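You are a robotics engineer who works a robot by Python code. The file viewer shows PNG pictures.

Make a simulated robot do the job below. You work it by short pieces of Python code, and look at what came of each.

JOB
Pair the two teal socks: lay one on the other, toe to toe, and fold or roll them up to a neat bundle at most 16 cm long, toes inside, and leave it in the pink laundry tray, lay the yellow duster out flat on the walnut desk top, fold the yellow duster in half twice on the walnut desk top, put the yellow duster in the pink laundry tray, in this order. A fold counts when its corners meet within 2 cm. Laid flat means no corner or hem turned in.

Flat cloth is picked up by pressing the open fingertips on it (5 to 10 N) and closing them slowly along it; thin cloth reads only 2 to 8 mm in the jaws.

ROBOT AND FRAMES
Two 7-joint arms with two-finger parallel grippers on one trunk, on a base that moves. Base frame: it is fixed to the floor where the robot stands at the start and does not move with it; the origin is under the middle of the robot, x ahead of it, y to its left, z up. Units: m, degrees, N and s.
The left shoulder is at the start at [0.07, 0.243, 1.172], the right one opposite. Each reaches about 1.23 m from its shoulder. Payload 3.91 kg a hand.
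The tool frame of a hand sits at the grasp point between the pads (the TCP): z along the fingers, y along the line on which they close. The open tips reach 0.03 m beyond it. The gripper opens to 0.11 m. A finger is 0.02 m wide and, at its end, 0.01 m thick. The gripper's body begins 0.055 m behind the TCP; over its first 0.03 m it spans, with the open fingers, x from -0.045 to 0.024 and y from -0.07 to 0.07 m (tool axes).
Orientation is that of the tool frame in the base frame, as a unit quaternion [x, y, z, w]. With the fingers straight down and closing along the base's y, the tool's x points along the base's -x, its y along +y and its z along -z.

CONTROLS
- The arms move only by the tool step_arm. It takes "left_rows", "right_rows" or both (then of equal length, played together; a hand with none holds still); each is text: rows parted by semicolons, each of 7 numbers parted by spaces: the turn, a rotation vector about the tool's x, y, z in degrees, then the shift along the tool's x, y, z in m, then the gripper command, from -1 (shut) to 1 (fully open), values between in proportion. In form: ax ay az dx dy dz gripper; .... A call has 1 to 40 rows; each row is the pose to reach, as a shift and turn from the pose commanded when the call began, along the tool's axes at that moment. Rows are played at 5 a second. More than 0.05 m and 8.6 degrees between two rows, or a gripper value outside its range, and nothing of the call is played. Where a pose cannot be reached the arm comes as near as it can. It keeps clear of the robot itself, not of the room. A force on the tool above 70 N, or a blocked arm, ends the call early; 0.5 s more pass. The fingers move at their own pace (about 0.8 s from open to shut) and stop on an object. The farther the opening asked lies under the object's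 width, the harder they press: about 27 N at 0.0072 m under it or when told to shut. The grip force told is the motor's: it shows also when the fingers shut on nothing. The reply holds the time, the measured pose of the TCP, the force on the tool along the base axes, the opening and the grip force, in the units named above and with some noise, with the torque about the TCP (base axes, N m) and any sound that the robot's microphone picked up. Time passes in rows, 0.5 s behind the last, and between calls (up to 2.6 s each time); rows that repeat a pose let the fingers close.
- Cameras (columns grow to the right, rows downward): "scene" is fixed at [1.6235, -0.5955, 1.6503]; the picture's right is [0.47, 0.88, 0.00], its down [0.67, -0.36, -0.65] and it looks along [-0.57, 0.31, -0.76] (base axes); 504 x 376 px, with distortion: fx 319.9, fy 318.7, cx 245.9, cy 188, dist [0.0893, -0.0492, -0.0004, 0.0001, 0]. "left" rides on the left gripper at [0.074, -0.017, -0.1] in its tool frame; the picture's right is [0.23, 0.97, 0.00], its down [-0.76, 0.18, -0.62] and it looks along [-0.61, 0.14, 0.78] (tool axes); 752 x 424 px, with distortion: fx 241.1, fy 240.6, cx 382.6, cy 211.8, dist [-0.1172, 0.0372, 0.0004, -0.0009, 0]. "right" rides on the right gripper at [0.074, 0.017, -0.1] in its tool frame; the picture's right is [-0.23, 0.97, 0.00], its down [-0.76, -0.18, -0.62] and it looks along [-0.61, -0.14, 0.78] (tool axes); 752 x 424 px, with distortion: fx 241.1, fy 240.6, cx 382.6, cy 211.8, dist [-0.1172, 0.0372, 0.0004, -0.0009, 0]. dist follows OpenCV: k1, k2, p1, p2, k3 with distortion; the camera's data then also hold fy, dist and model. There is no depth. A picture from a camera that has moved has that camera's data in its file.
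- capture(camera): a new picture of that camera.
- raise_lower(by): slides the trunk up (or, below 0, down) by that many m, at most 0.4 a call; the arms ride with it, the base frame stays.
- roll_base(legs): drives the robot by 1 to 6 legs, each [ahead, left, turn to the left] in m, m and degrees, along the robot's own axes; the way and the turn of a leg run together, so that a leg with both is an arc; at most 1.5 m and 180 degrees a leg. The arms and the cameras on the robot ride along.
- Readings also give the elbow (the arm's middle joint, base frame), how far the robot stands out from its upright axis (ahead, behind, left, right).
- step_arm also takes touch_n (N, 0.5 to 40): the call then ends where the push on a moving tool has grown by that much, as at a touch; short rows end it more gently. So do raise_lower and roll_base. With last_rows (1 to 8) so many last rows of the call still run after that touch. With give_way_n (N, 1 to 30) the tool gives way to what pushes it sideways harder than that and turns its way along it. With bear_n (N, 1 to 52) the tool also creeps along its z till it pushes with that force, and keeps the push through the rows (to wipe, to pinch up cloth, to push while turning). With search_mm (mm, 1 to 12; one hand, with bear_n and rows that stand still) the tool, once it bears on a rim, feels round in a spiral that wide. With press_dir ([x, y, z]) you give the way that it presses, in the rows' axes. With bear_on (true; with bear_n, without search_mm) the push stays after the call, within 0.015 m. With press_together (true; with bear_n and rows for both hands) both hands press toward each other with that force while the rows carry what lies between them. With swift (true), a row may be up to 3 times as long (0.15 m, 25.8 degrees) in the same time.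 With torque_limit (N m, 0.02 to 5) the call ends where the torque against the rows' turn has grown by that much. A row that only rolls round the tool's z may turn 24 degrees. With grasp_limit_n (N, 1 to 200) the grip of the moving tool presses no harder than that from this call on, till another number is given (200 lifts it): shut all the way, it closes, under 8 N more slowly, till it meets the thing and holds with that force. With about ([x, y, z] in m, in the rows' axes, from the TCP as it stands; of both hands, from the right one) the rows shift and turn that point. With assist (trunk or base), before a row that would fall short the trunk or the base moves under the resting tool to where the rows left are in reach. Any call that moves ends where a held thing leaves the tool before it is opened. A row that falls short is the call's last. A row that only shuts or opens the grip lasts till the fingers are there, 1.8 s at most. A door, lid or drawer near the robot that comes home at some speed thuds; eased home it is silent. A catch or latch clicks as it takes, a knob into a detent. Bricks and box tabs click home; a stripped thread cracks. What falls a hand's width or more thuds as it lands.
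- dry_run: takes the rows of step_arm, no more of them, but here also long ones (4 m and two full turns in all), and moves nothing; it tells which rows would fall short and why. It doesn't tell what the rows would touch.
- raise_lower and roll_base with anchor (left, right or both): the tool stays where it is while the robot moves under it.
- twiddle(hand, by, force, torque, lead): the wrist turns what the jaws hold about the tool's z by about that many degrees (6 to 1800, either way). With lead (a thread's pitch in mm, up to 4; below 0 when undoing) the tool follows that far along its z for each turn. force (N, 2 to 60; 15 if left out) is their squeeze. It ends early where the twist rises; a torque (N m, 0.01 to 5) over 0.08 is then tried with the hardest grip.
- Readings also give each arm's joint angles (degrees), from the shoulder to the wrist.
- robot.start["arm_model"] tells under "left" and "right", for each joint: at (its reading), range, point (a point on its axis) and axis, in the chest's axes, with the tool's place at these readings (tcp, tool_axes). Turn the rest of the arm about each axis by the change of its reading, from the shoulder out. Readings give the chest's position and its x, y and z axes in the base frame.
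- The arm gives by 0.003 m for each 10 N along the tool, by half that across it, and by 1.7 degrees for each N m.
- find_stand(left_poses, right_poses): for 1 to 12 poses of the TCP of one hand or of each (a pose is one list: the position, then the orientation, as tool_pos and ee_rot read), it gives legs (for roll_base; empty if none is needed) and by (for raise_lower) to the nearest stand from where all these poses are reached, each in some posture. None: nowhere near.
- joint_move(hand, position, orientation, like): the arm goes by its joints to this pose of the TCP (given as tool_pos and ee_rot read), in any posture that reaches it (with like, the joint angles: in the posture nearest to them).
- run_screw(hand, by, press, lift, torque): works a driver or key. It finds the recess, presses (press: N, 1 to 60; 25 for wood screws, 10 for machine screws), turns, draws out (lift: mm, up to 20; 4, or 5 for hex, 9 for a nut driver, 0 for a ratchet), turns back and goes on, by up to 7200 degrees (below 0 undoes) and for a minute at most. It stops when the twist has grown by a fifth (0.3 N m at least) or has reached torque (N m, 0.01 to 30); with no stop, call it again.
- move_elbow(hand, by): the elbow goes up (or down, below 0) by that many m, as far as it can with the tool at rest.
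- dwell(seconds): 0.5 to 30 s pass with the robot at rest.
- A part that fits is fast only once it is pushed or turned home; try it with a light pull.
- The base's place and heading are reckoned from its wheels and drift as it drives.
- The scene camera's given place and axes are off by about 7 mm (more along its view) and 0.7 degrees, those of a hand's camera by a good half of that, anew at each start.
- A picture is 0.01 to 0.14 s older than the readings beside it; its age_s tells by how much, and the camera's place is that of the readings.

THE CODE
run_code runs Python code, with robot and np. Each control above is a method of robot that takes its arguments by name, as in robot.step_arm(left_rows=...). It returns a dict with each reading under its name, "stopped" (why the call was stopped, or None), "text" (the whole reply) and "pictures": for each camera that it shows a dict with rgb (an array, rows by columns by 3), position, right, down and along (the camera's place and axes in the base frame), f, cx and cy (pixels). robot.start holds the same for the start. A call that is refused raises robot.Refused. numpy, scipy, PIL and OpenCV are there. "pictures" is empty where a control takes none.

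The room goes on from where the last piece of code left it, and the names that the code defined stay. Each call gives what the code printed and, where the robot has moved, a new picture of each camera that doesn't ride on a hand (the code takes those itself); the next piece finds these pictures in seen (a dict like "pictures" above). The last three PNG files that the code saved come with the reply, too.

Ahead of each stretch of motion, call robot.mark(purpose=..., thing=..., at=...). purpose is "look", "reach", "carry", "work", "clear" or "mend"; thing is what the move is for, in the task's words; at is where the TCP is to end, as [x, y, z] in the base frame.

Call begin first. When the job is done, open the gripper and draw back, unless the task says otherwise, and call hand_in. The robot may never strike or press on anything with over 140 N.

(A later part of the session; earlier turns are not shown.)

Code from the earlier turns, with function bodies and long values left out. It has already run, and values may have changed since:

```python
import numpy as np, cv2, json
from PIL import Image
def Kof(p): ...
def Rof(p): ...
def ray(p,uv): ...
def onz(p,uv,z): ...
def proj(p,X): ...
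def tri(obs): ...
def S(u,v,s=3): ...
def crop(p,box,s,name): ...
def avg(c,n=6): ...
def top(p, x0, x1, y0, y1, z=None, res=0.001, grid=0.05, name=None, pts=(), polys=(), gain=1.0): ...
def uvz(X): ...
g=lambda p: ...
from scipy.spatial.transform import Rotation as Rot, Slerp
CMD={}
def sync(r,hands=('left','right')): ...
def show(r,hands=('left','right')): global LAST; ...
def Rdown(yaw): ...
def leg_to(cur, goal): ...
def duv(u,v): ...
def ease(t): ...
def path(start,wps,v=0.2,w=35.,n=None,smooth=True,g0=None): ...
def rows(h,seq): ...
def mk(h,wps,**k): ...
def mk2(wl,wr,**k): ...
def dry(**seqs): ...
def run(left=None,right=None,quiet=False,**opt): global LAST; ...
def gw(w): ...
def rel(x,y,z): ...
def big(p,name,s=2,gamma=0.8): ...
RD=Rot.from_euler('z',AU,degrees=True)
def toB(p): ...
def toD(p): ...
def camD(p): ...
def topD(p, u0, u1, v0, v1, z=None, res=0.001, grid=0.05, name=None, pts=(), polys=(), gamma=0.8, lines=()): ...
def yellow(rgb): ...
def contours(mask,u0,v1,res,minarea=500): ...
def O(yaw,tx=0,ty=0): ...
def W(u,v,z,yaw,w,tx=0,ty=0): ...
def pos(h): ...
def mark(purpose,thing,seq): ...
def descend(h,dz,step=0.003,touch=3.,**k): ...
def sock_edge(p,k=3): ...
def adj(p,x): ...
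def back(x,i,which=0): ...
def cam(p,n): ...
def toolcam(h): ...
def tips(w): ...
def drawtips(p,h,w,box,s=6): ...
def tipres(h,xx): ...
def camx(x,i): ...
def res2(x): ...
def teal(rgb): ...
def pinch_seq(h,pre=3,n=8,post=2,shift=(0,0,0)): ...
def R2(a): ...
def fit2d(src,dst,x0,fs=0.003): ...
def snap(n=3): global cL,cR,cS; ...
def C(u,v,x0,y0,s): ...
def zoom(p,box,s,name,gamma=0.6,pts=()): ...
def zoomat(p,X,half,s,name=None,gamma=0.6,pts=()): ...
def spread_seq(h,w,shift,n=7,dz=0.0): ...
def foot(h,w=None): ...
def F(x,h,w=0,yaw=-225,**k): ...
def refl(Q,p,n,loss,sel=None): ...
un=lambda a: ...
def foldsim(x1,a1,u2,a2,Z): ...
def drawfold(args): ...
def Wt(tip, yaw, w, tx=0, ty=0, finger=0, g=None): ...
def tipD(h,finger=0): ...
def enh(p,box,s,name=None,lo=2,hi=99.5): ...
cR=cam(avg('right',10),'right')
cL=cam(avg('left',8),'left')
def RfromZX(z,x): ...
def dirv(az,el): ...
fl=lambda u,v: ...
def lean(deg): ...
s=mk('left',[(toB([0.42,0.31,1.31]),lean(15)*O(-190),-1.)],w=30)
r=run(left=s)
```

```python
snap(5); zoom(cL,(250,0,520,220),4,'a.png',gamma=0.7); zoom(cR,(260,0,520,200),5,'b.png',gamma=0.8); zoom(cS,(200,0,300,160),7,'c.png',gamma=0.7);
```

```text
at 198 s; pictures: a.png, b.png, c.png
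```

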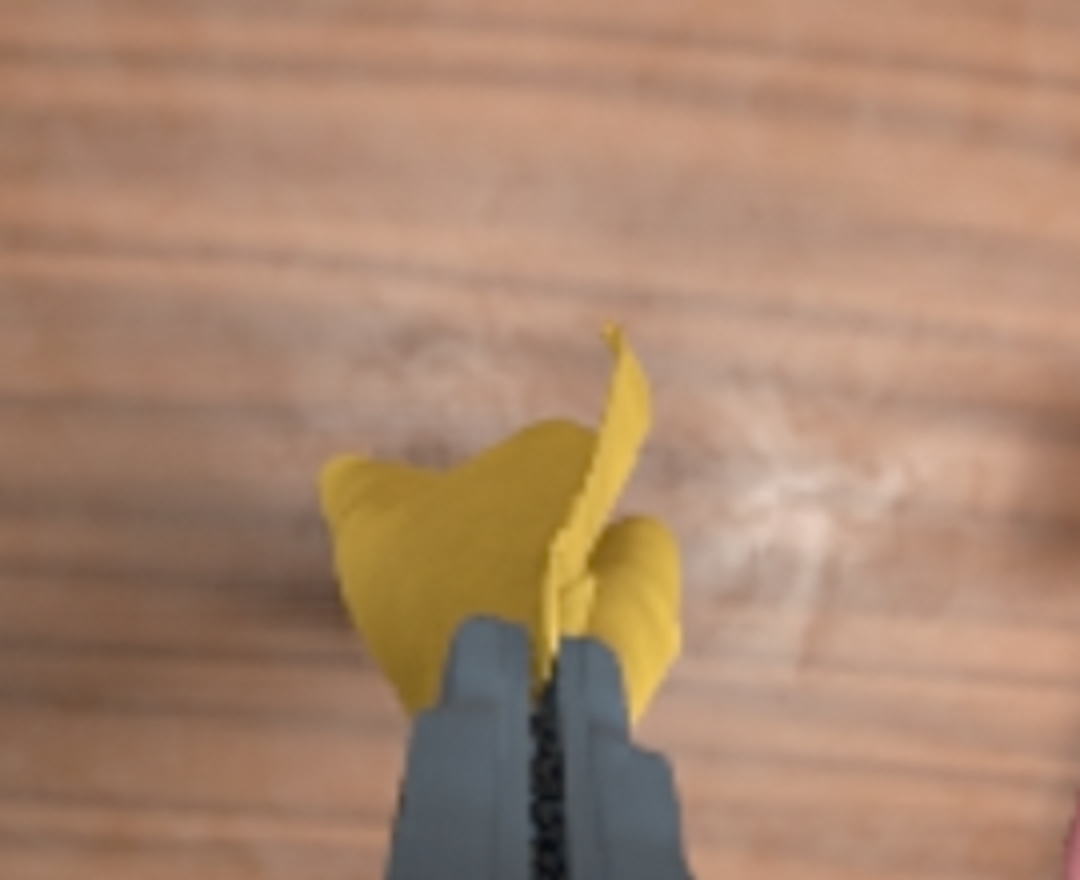

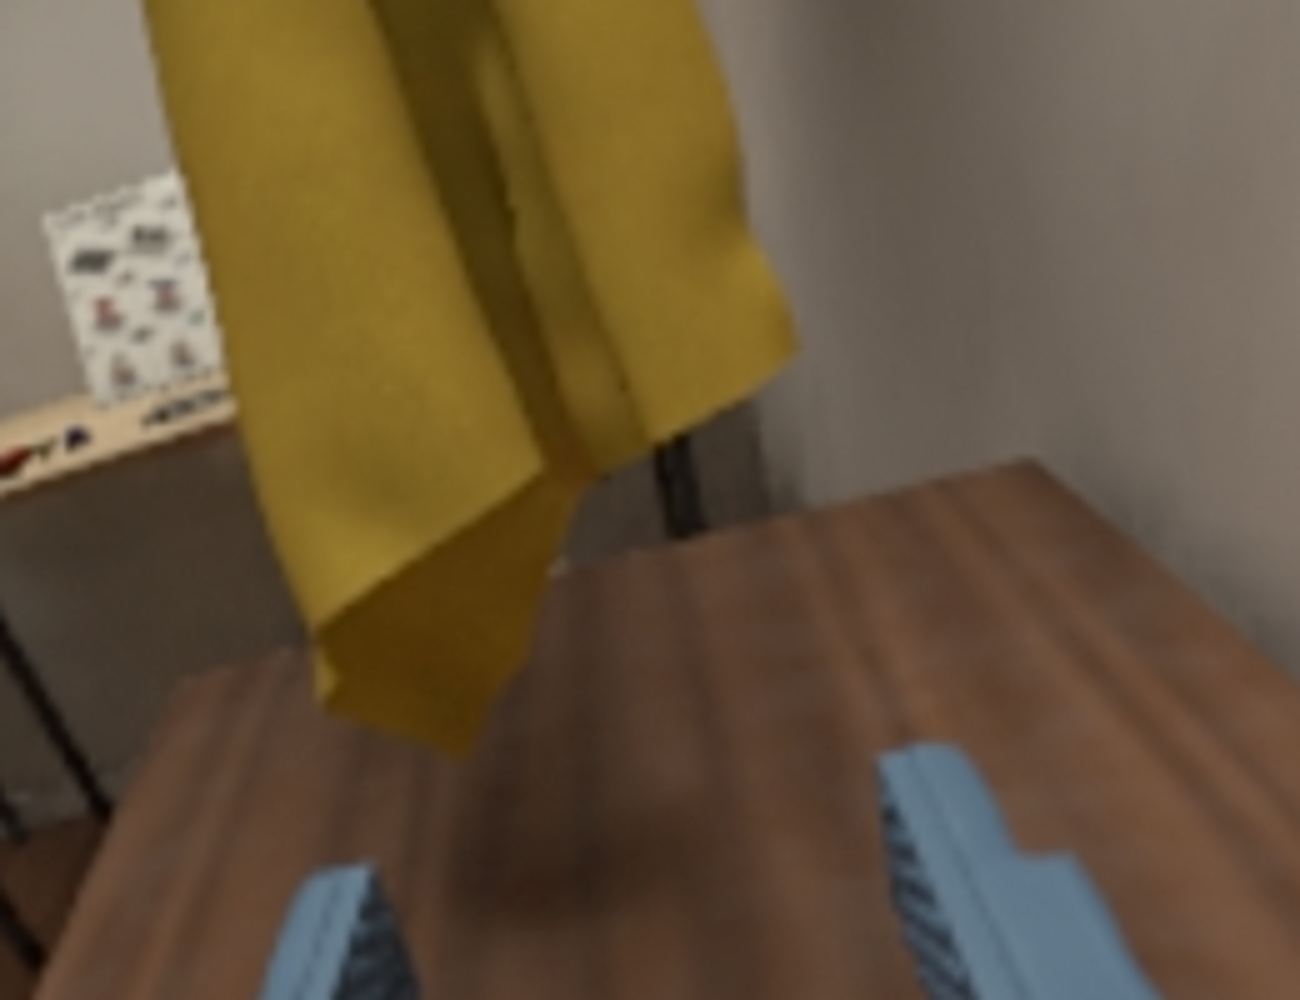

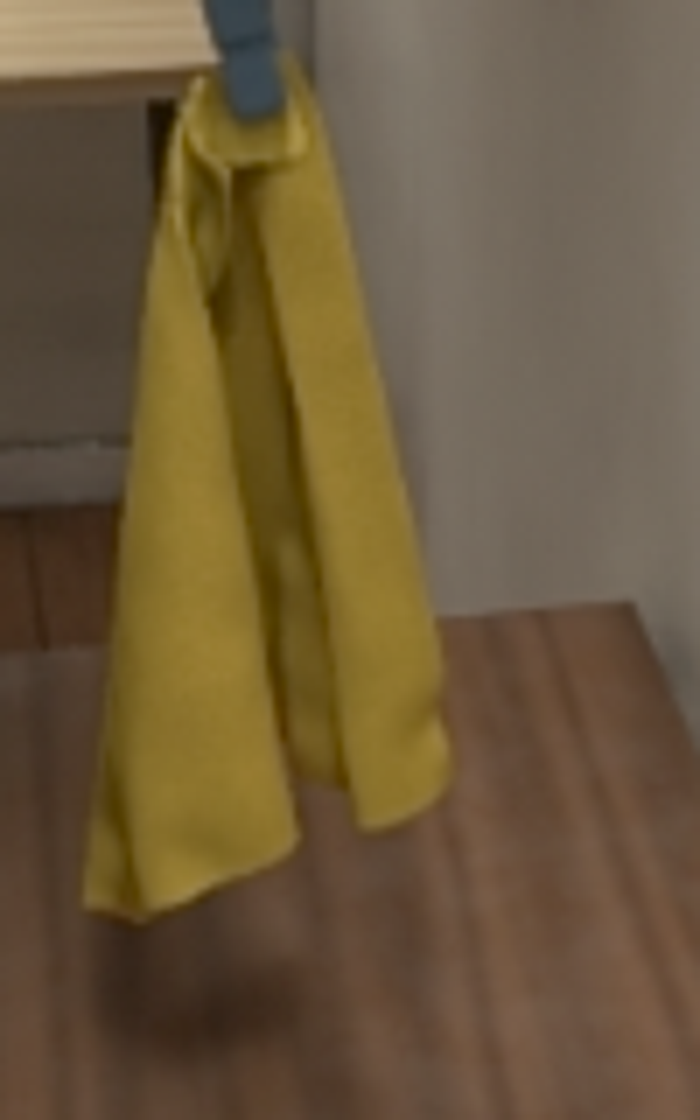

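```python
print('Q',tri([(cS,C(450,780,200,0,7)),(cR,C(800,345,260,0,5)),(cL,C(612,325,250,0,4))]))
wl=[(toB([0.41,0.32,1.31]),lean(15)*O(-80),-1.),(toB([0.40,0.33,1.31]),lean(15)*O(35),-1.)]
wr=[(toB([0.59,0.165,0.99]),RfromZX(dirv(138,-5),[0,0,1]),gw(0.05))]
sl=mk('left',wl,w=34); sr=mk('right',wr,v=0.07,w=20); n=len(sl); sr=sr+[sr[-1]]*(n-len(sr)); print(n)
r=dry(left=sl,right=sr); assert 'every row' in r['text']
mark('reach','yellow duster',sr); r=run(left=sl,right=sr); print(tipD('left'))
```

```text
Q (array([0.45392803, 0.39773861, 0.99396217]), [0.00269765121491491, 0.0033725518789718524, 0.0006826275373255633])
36
DRY left hand would fall short: row 29, 30, 31, 32, 33, 34, 35, 36 (row 29: joint 7 at its end (1 is at the shoulder); short by 0.001 m and 118.0 degrees; another posture of the arm reaches the last pose; with assist the robot looks for a place from which the rows are in reach)
Traceback (most recent call last):
  File "code73", line 6, in <module>
    r=dry(left=sl,right=sr); assert 'every row' in r['text']
                                    ^^^^^^^^^^^^^^^^^^^^^^^^
AssertionError
at 198 s; pictures: scene
```

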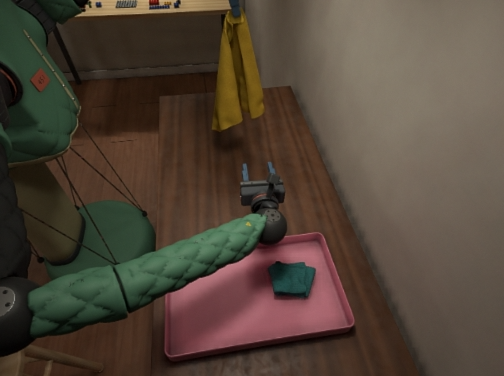

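```python
snap(5); zoom(cL,(250,0,520,220),4,'a.png',gamma=0.7); zoom(cR,(230,0,550,240),4,'b.png',gamma=0.8); zoom(cS,(190,0,290,160),7,'c.png',gamma=0.7);
```

```text
at 198 s; pictures: a.png, b.png, c.png
```

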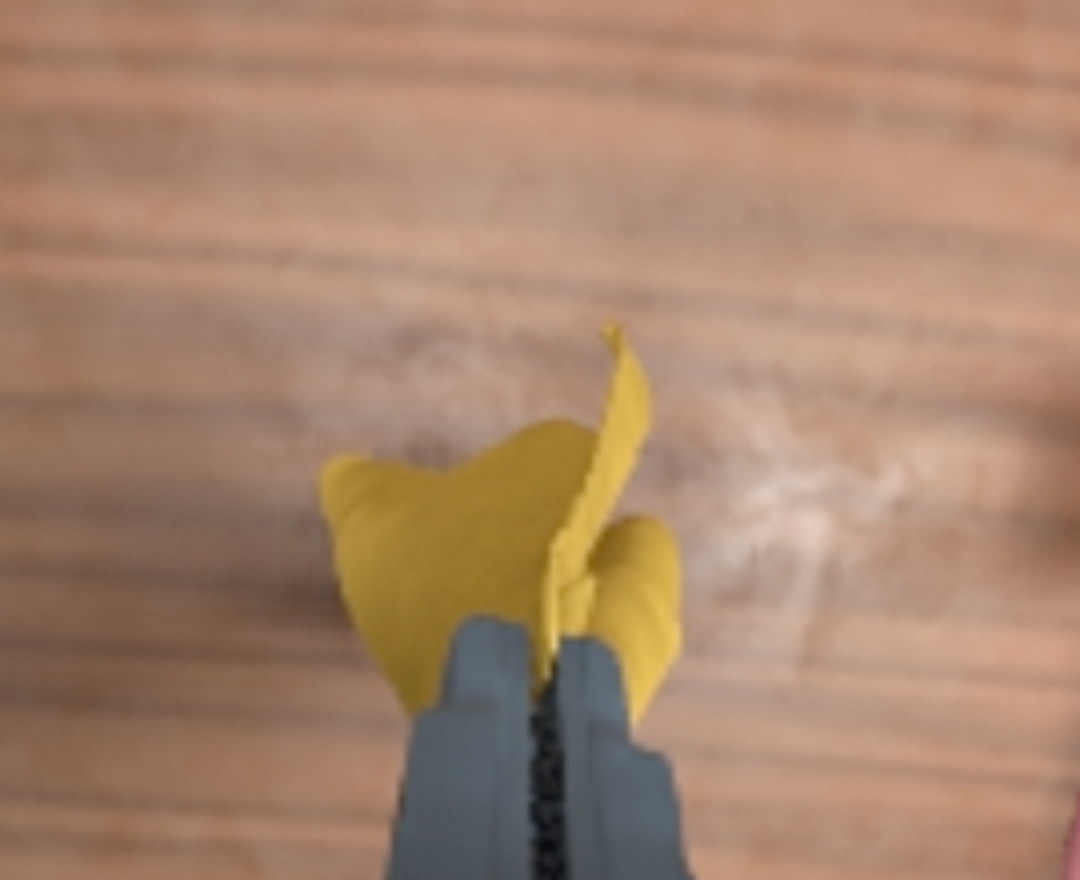

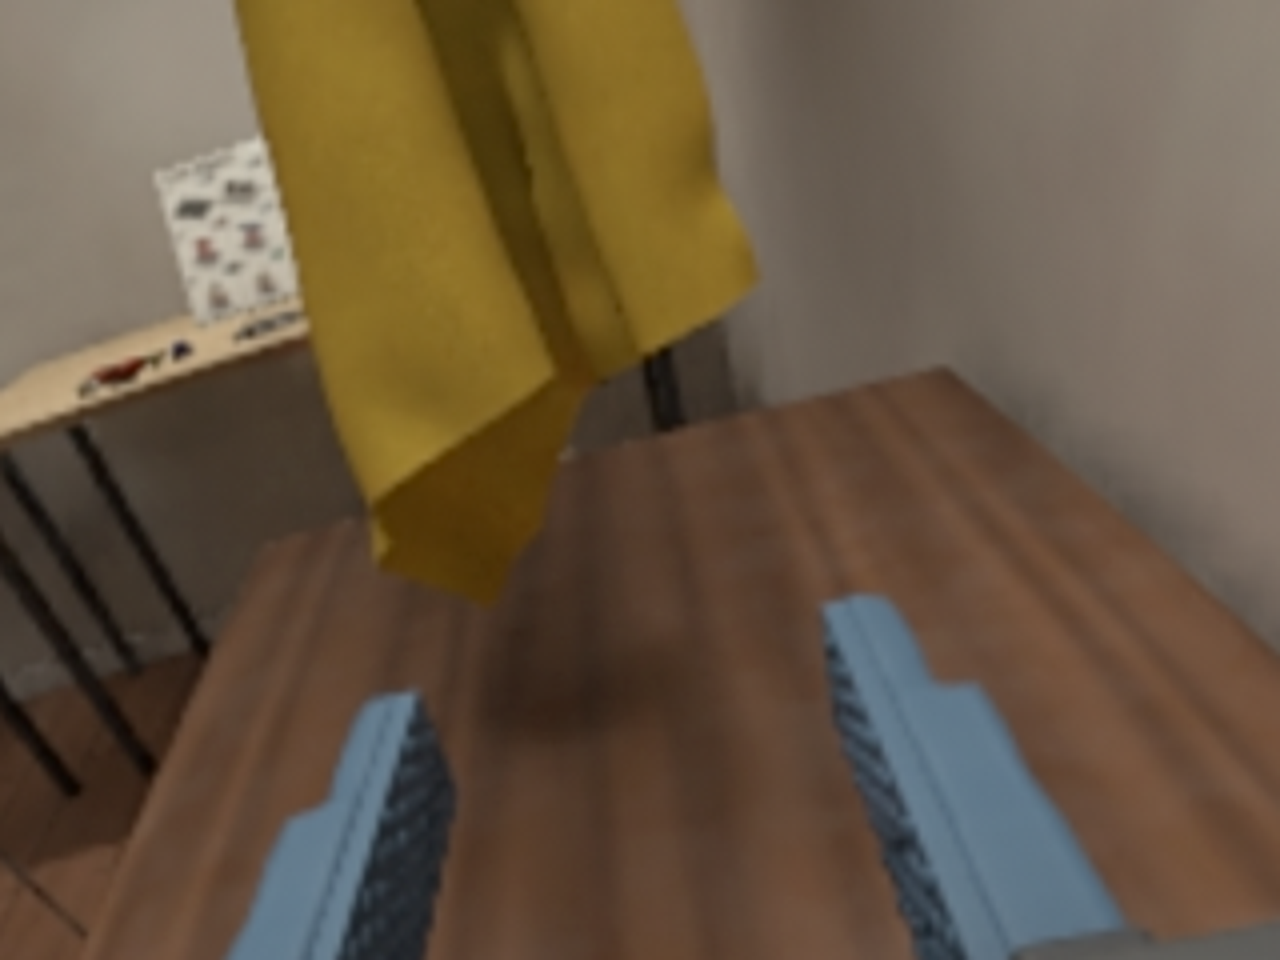

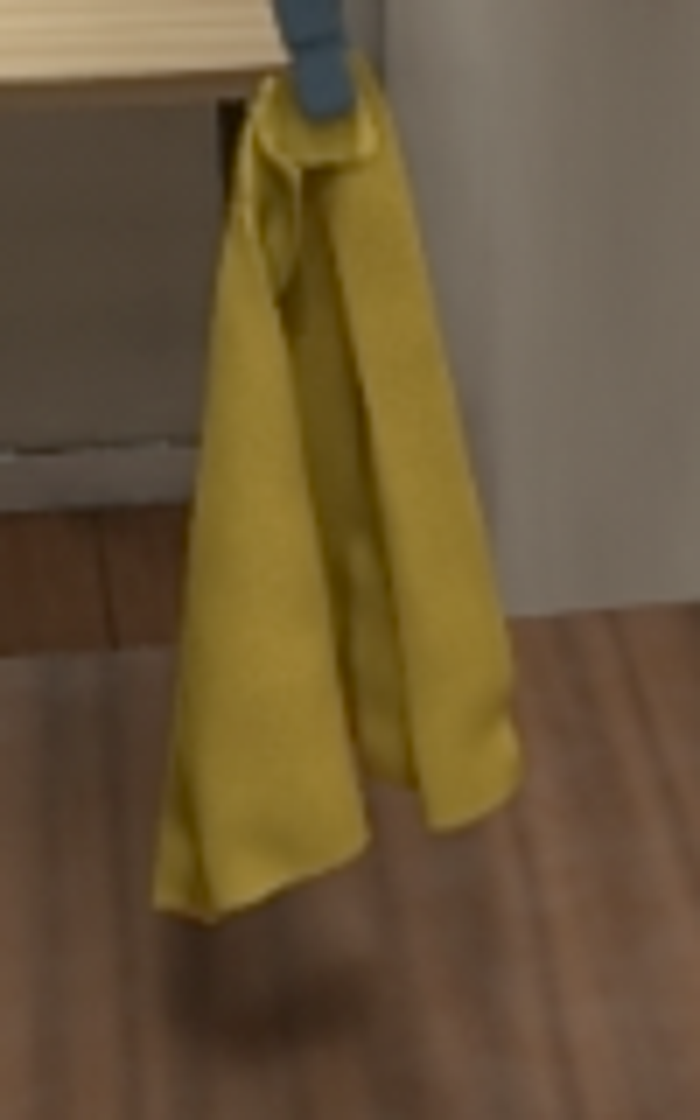

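```python
def rows(h,seq):
    p0,R0=CMD[h]; out=[]; prev=np.zeros(3)
    for p,R,g in seq:
        a=np.degrees((R0.inv()*R).as_rotvec()); n_=np.linalg.norm(a)
        if n_>1e-6:
            b=a*(1-360/n_)
            if np.linalg.norm(b-prev)<np.linalg.norm(a-prev): a=b
        prev=a; d=R0.inv().apply(p-p0)
        out.append(' '.join(f'{x:.3f}' for x in a)+' '+' '.join(f'{x:.5f}' for x in d)+f' {np.clip(g,-1,1):.4f}')
    return '; '.join(out)
r=dry(left=sl,right=sr); assert 'every row' in r['text']
mark('reach','yellow duster',sr); r=run(left=sl,right=sr); print(tipD('left'))
```

```text
DRY every row is in reach
t 206.4 stopped: None | base [0.4954, -0.8486, 71.3]
  left [0.7912, -0.16, 1.3123] F [-0.3, 0.4, -0.2] w 0.0027 g 26.9 q [119.6, 22.4, -92.4, 95.4, 103.6, -91.5, 107.5] elb [0.2719, -0.2237, 1.4309]
  right [0.9203, -0.3772, 0.9913] F [0.2, 0.1, -0.4] w 0.0501 g 0.1 q [-1.3, 69.0, -13.8, 139.1, 52.5, -11.6, -167.6] elb [1.2343, -0.9912, 0.975]
   ["left joints allow a turn about the tool's z of: [280.0, -90.0]", "right joints allow a turn about the tool's z of: [360.0, -120.0]"]
[0.39877    0.33639281 1.28329906]
at 206 s; pictures: scene
```

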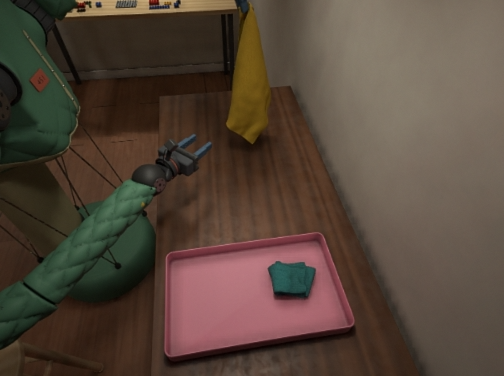

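```python
snap(5); zoom(cL,(250,0,520,220),4,'a.png',gamma=0.7); zoom(cR,(230,0,550,240),4,'b.png',gamma=0.8); zoom(cS,(200,0,300,160),7,'c.png',gamma=0.7);
```

```text
at 208 s; pictures: a.png, b.png, c.png
```

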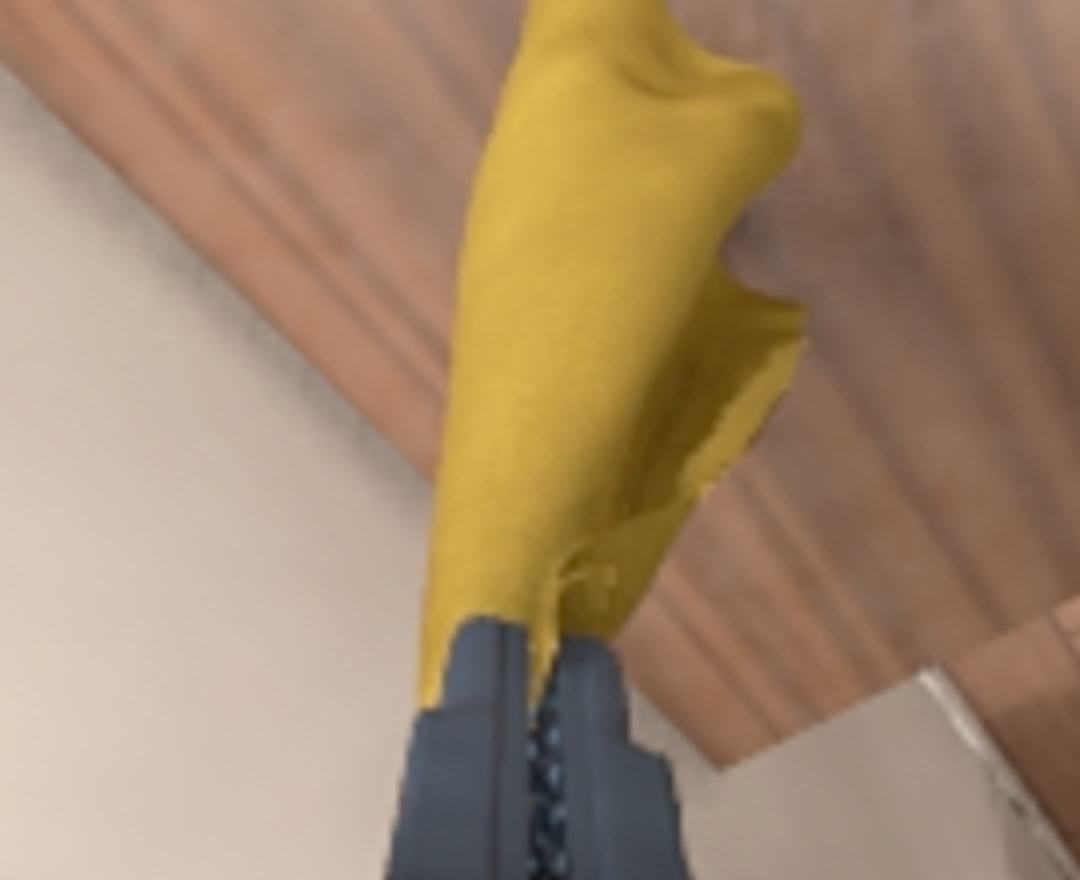

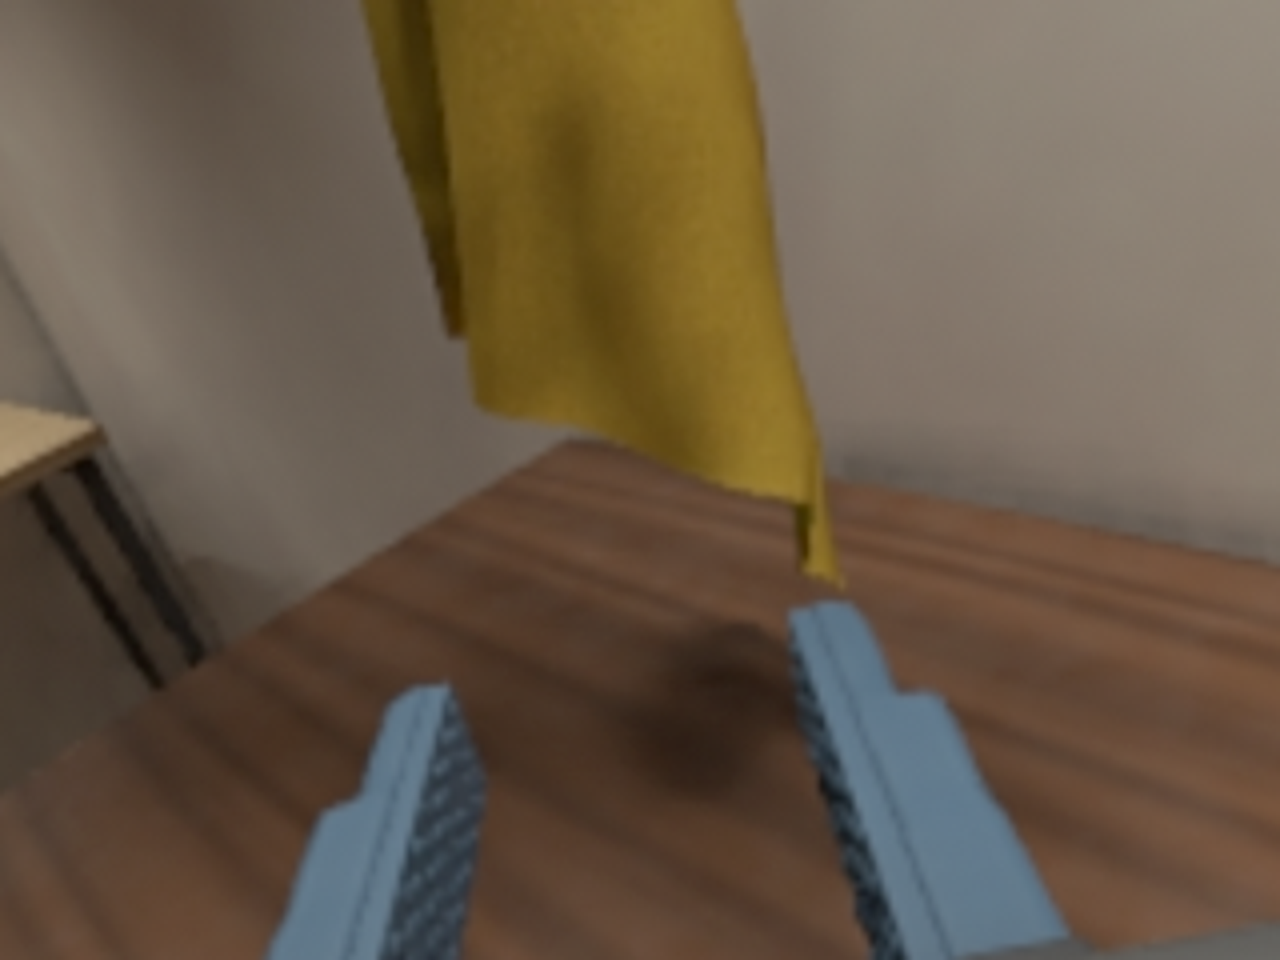

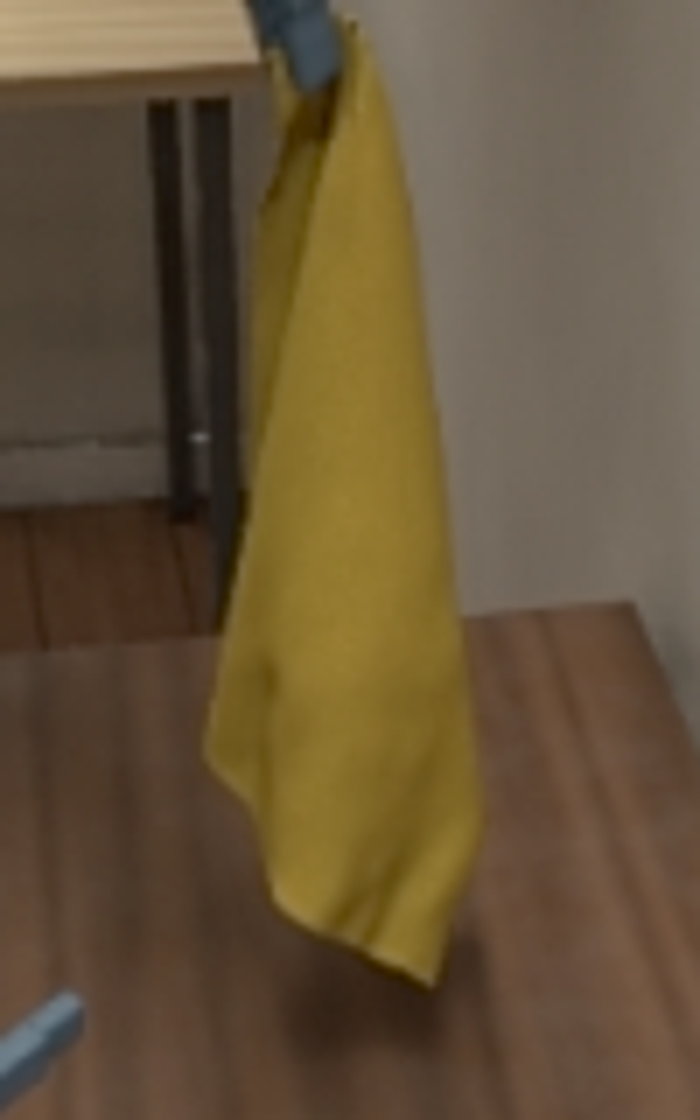

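```python
for nm,a,b in [('Q',(805,315),(450,335)),('Q2',(805,340),(450,335)),('lobe',(800,110),(480,405))]:
    print(nm,tri([(cL,C(*a,250,0,4)),(cR,C(*b,230,0,4))]))
print('lobe',tri([(cS,C(205,755,200,0,7)),(cR,C(480,405,230,0,4))]),'bottom',tri([(cS,C(435,990,200,0,7)),(cR,C(840,585,230,0,4))]))
print(tipD('left'))
o=(cL,cR); snap(5)
Image.fromarray(np.hstack([zoom(o[0],(380,30,470,170),7,None,gamma=0.7),zoom(cL,(380,30,470,170),7,None,gamma=0.7)])).save('a.png'); zoom(cR,(300,0,400,120),8,'b.png',gamma=0.6);
```

```text
Q (array([0.33192527, 0.3226753 , 0.98687889]), [0.0006537305181399668, 0.0006537305181400309])
Q2 (array([0.3229238 , 0.32826512, 0.98458225]), [0.0005875425795646969, 0.0005875425795646668])
lobe (array([0.3911674 , 0.28779369, 0.97831168]), [0.001627327997835927, 0.0016273279978360321])
lobe (array([0.40151496, 0.2837585 , 0.98100681]), [0.0005738624652040227, 0.0005738624652038249]) bottom (array([0.44789476, 0.39514758, 0.86178753]), [0.003547324726990847, 0.003547324726990809])
[0.39877    0.33639281 1.28329906]
at 208 s; pictures: a.png, b.png
```

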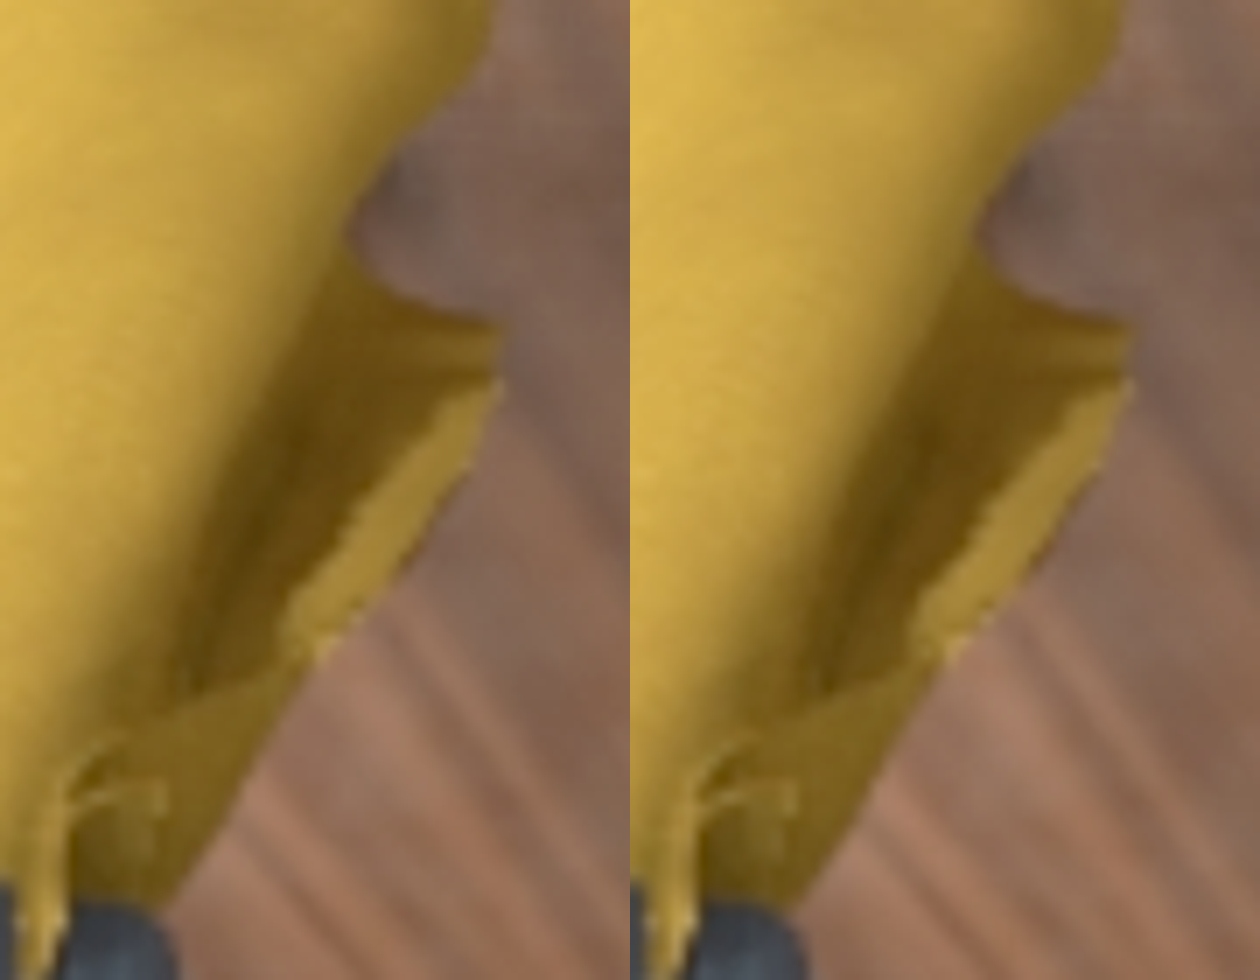

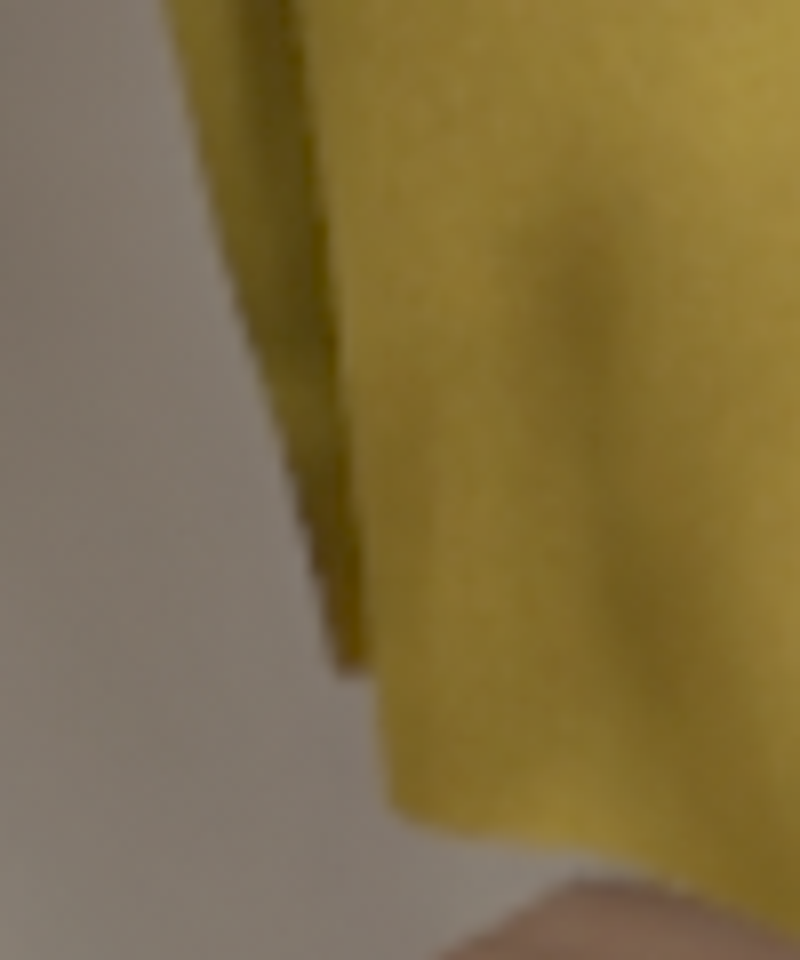

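```python
s=mk('left',[(toB([0.40,0.35,1.305]),O(80),-1.)],w=22); r=dry(left=s); assert 'every row' in r['text']
mark('work','yellow duster',s); r=run(left=s); print(tipD('left'))
```

```text
DRY every row is in reach
t 211.2 stopped: None | base [0.4954, -0.8486, 71.3]
  left [0.7966, -0.1396, 1.3058] F [0.2, -0.1, 0.3] w 0.0027 g 26.9 q [119.6, 19.6, -96.2, 86.0, 117.3, -95.6, 145.8] elb [0.2997, -0.2256, 1.4335]
   ["left joints allow a turn about the tool's z of: [320.0, -30.0]"]
[0.39713187 0.3496974  1.27580006]
at 211 s; pictures: scene
```

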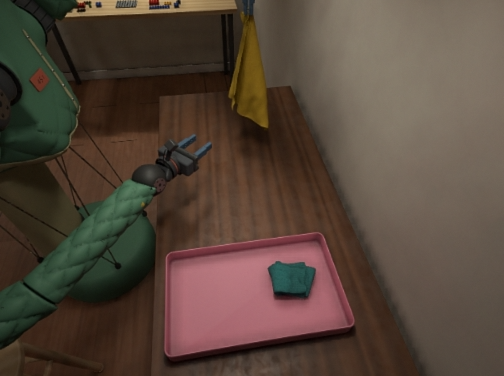

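```python
snap(5); zoom(cL,(280,0,500,220),4,'a.png',gamma=0.7); zoom(cR,(280,0,500,200),5,'b.png',gamma=0.8); zoom(cS,(200,0,300,160),7,'c.png',gamma=0.7);
```

```text
at 214 s; pictures: a.png, b.png, c.png
```

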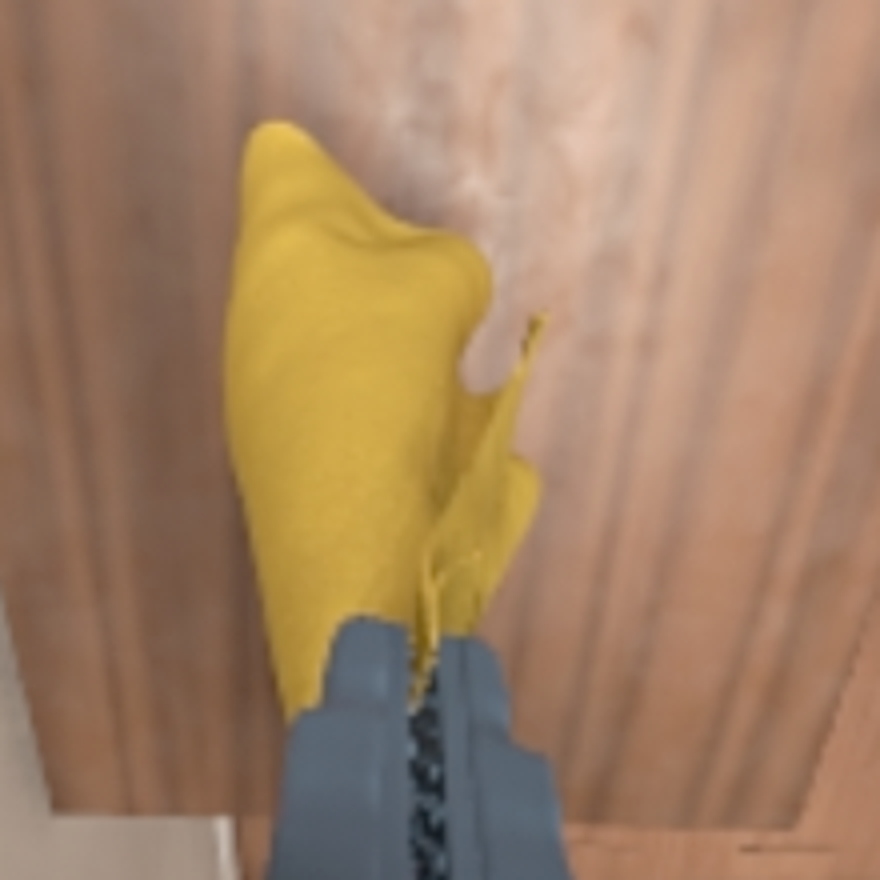

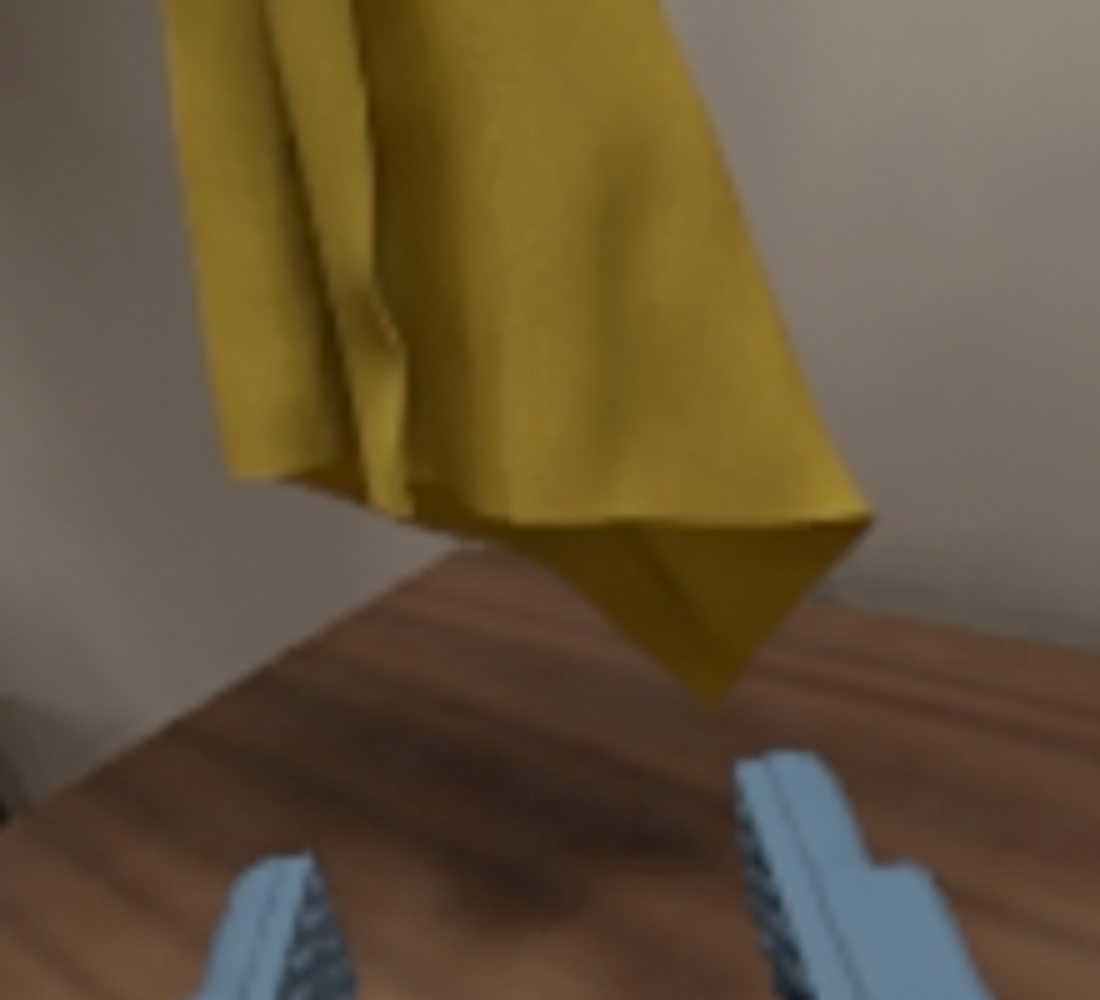

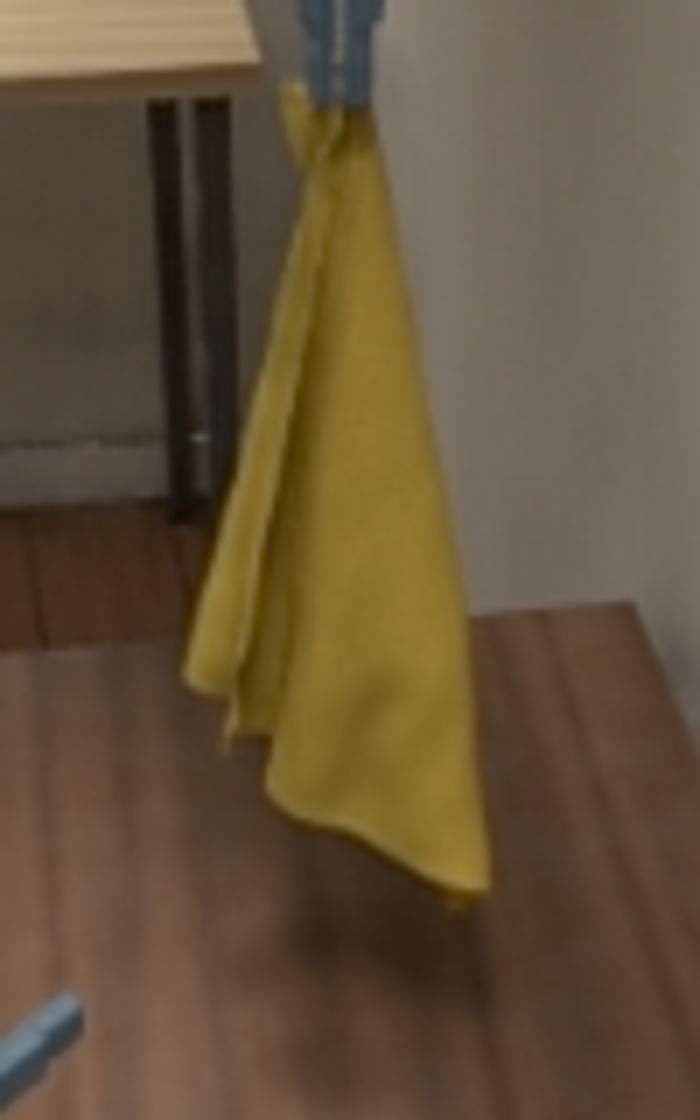

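```python
Qc,e=tri([(cL,C(545,313,280,0,4)),(cR,C(412,517,280,0,5)),(cS,C(224,755,200,0,7))]); print('Q',Qc,e)
print('Q LR',tri([(cL,C(545,313,280,0,4)),(cR,C(412,517,280,0,5))]))
print('kink',tri([(cR,C(403,345,280,0,5)),(cS,C(235,690,200,0,7))]))
print('lobeR',tri([(cL,C(490,275,280,0,4)),(cR,C(512,522,280,0,5)),(cS,C(268,790,200,0,7))]))
print('lobeL',tri([(cL,C(540,480,280,0,4)),(cR,C(232,478,280,0,5)),(cS,C(185,680,200,0,7))]))
print('valley',onz(cL,C(480,392,280,0,4),0.975),onz(cL,C(520,375,280,0,4),0.98))
o=(cL,cR); snap(3)
Image.fromarray(np.hstack([zoom(o[0],(360,40,440,140),7,None,gamma=0.7),zoom(cL,(360,40,440,140),7,None,gamma=0.7)])).save('a.png')
```

```text
Q [0.40777671 0.29242394 0.97839107] [0.0023524250242293134, 0.005245387703268073, 0.004683782964193423]
Q LR (array([0.40900155, 0.29182987, 0.9749329 ]), [0.0028583986868711128, 0.002858398686871093])
kink (array([0.41039916, 0.30147952, 1.01663103]), [0.005083081616040358, 0.005083081616040433])
lobeR (array([0.42001088, 0.31363073, 0.96737219]), [0.001477709176591153, 0.004179925595612267, 0.0029958483435933])
lobeL (array([0.34206946, 0.28332038, 0.98352586]), [0.0016541032743523946, 0.001833410686793077, 0.0030288597711319904])
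valley [[0.37452155 0.31321933 0.975     ]] [[0.38340925 0.29771987 0.98      ]]
at 217 s; pictures: a.png
```

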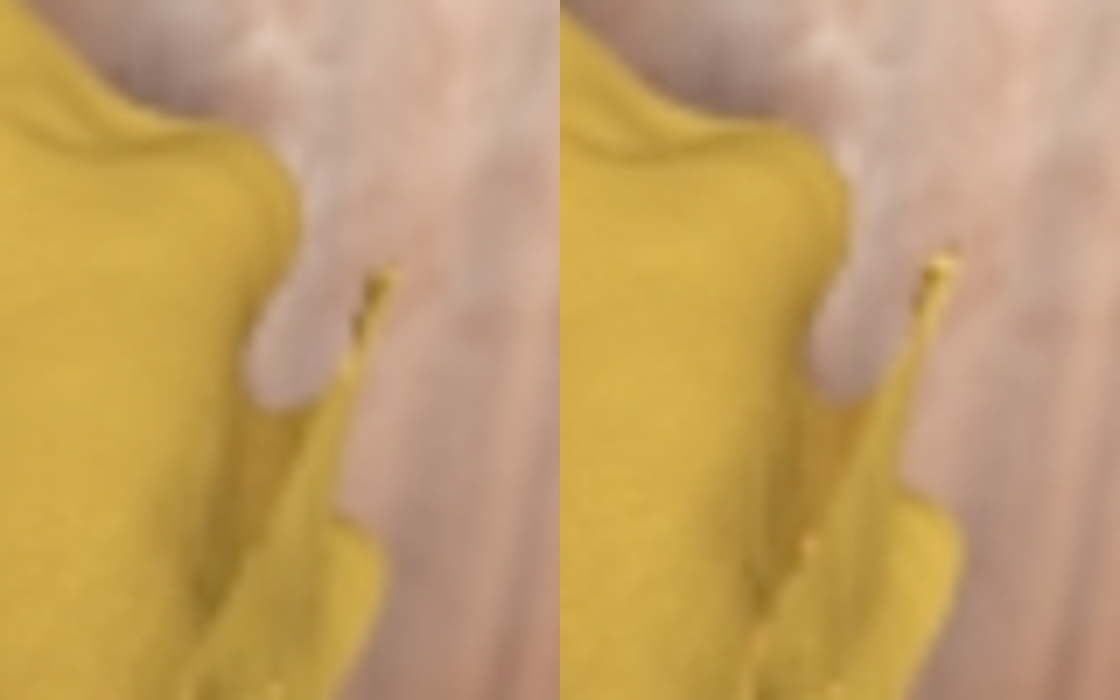

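```python
def Wz(tip,az,el,w,xup=(0,0,1),g=None):
    R=RfromZX(dirv(az,el),xup); return (toB(tip)-R.apply([0,0,0.03]),R,gw(w) if g is None else g)
Qc=np.array([0.409,0.289,0.976]); az=158
side=dirv(az+90,0)
pre=Qc-dirv(az,-8)*0.045+np.array([0,0,0.015])+side*0.006
s=mk('right',[Wz(pre,az,-8,0.032)],v=0.07,w=15); r=dry(right=s); assert 'every row' in r['text']
mark('reach','yellow duster',[Wz(pre+dirv(az,-8)*0.067,az,-8,0.032)]); r=run(right=s); print(tipD('right'),pre)
```

```text
DRY every row is in reach
t 223.3 stopped: None | base [0.4954, -0.8486, 71.3]
  right [0.8403, -0.2551, 1.0024] F [0.9, -0.1, 0.4] w 0.032 g 0.0 q [91.0, 64.3, -108.9, 125.5, 43.4, 8.6, -145.2] elb [1.2828, -0.7628, 1.1682]
   ["right joints allow a turn about the tool's z of: [340.0, -130.0]"]
[0.44878336 0.26613627 0.9982593 ] [0.44806959 0.26674365 0.99726279]
at 223 s; pictures: scene
```

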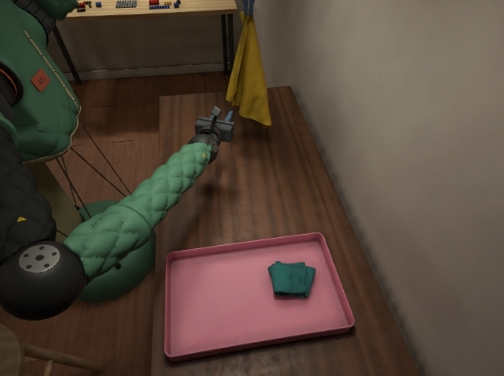

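```python
snap(4); zoom(cL,(340,0,480,140),7,'a.png',gamma=0.7); zoom(cR,(280,0,500,220),5,'b.png',gamma=0.8);
```

```text
at 224 s; pictures: a.png, b.png
```

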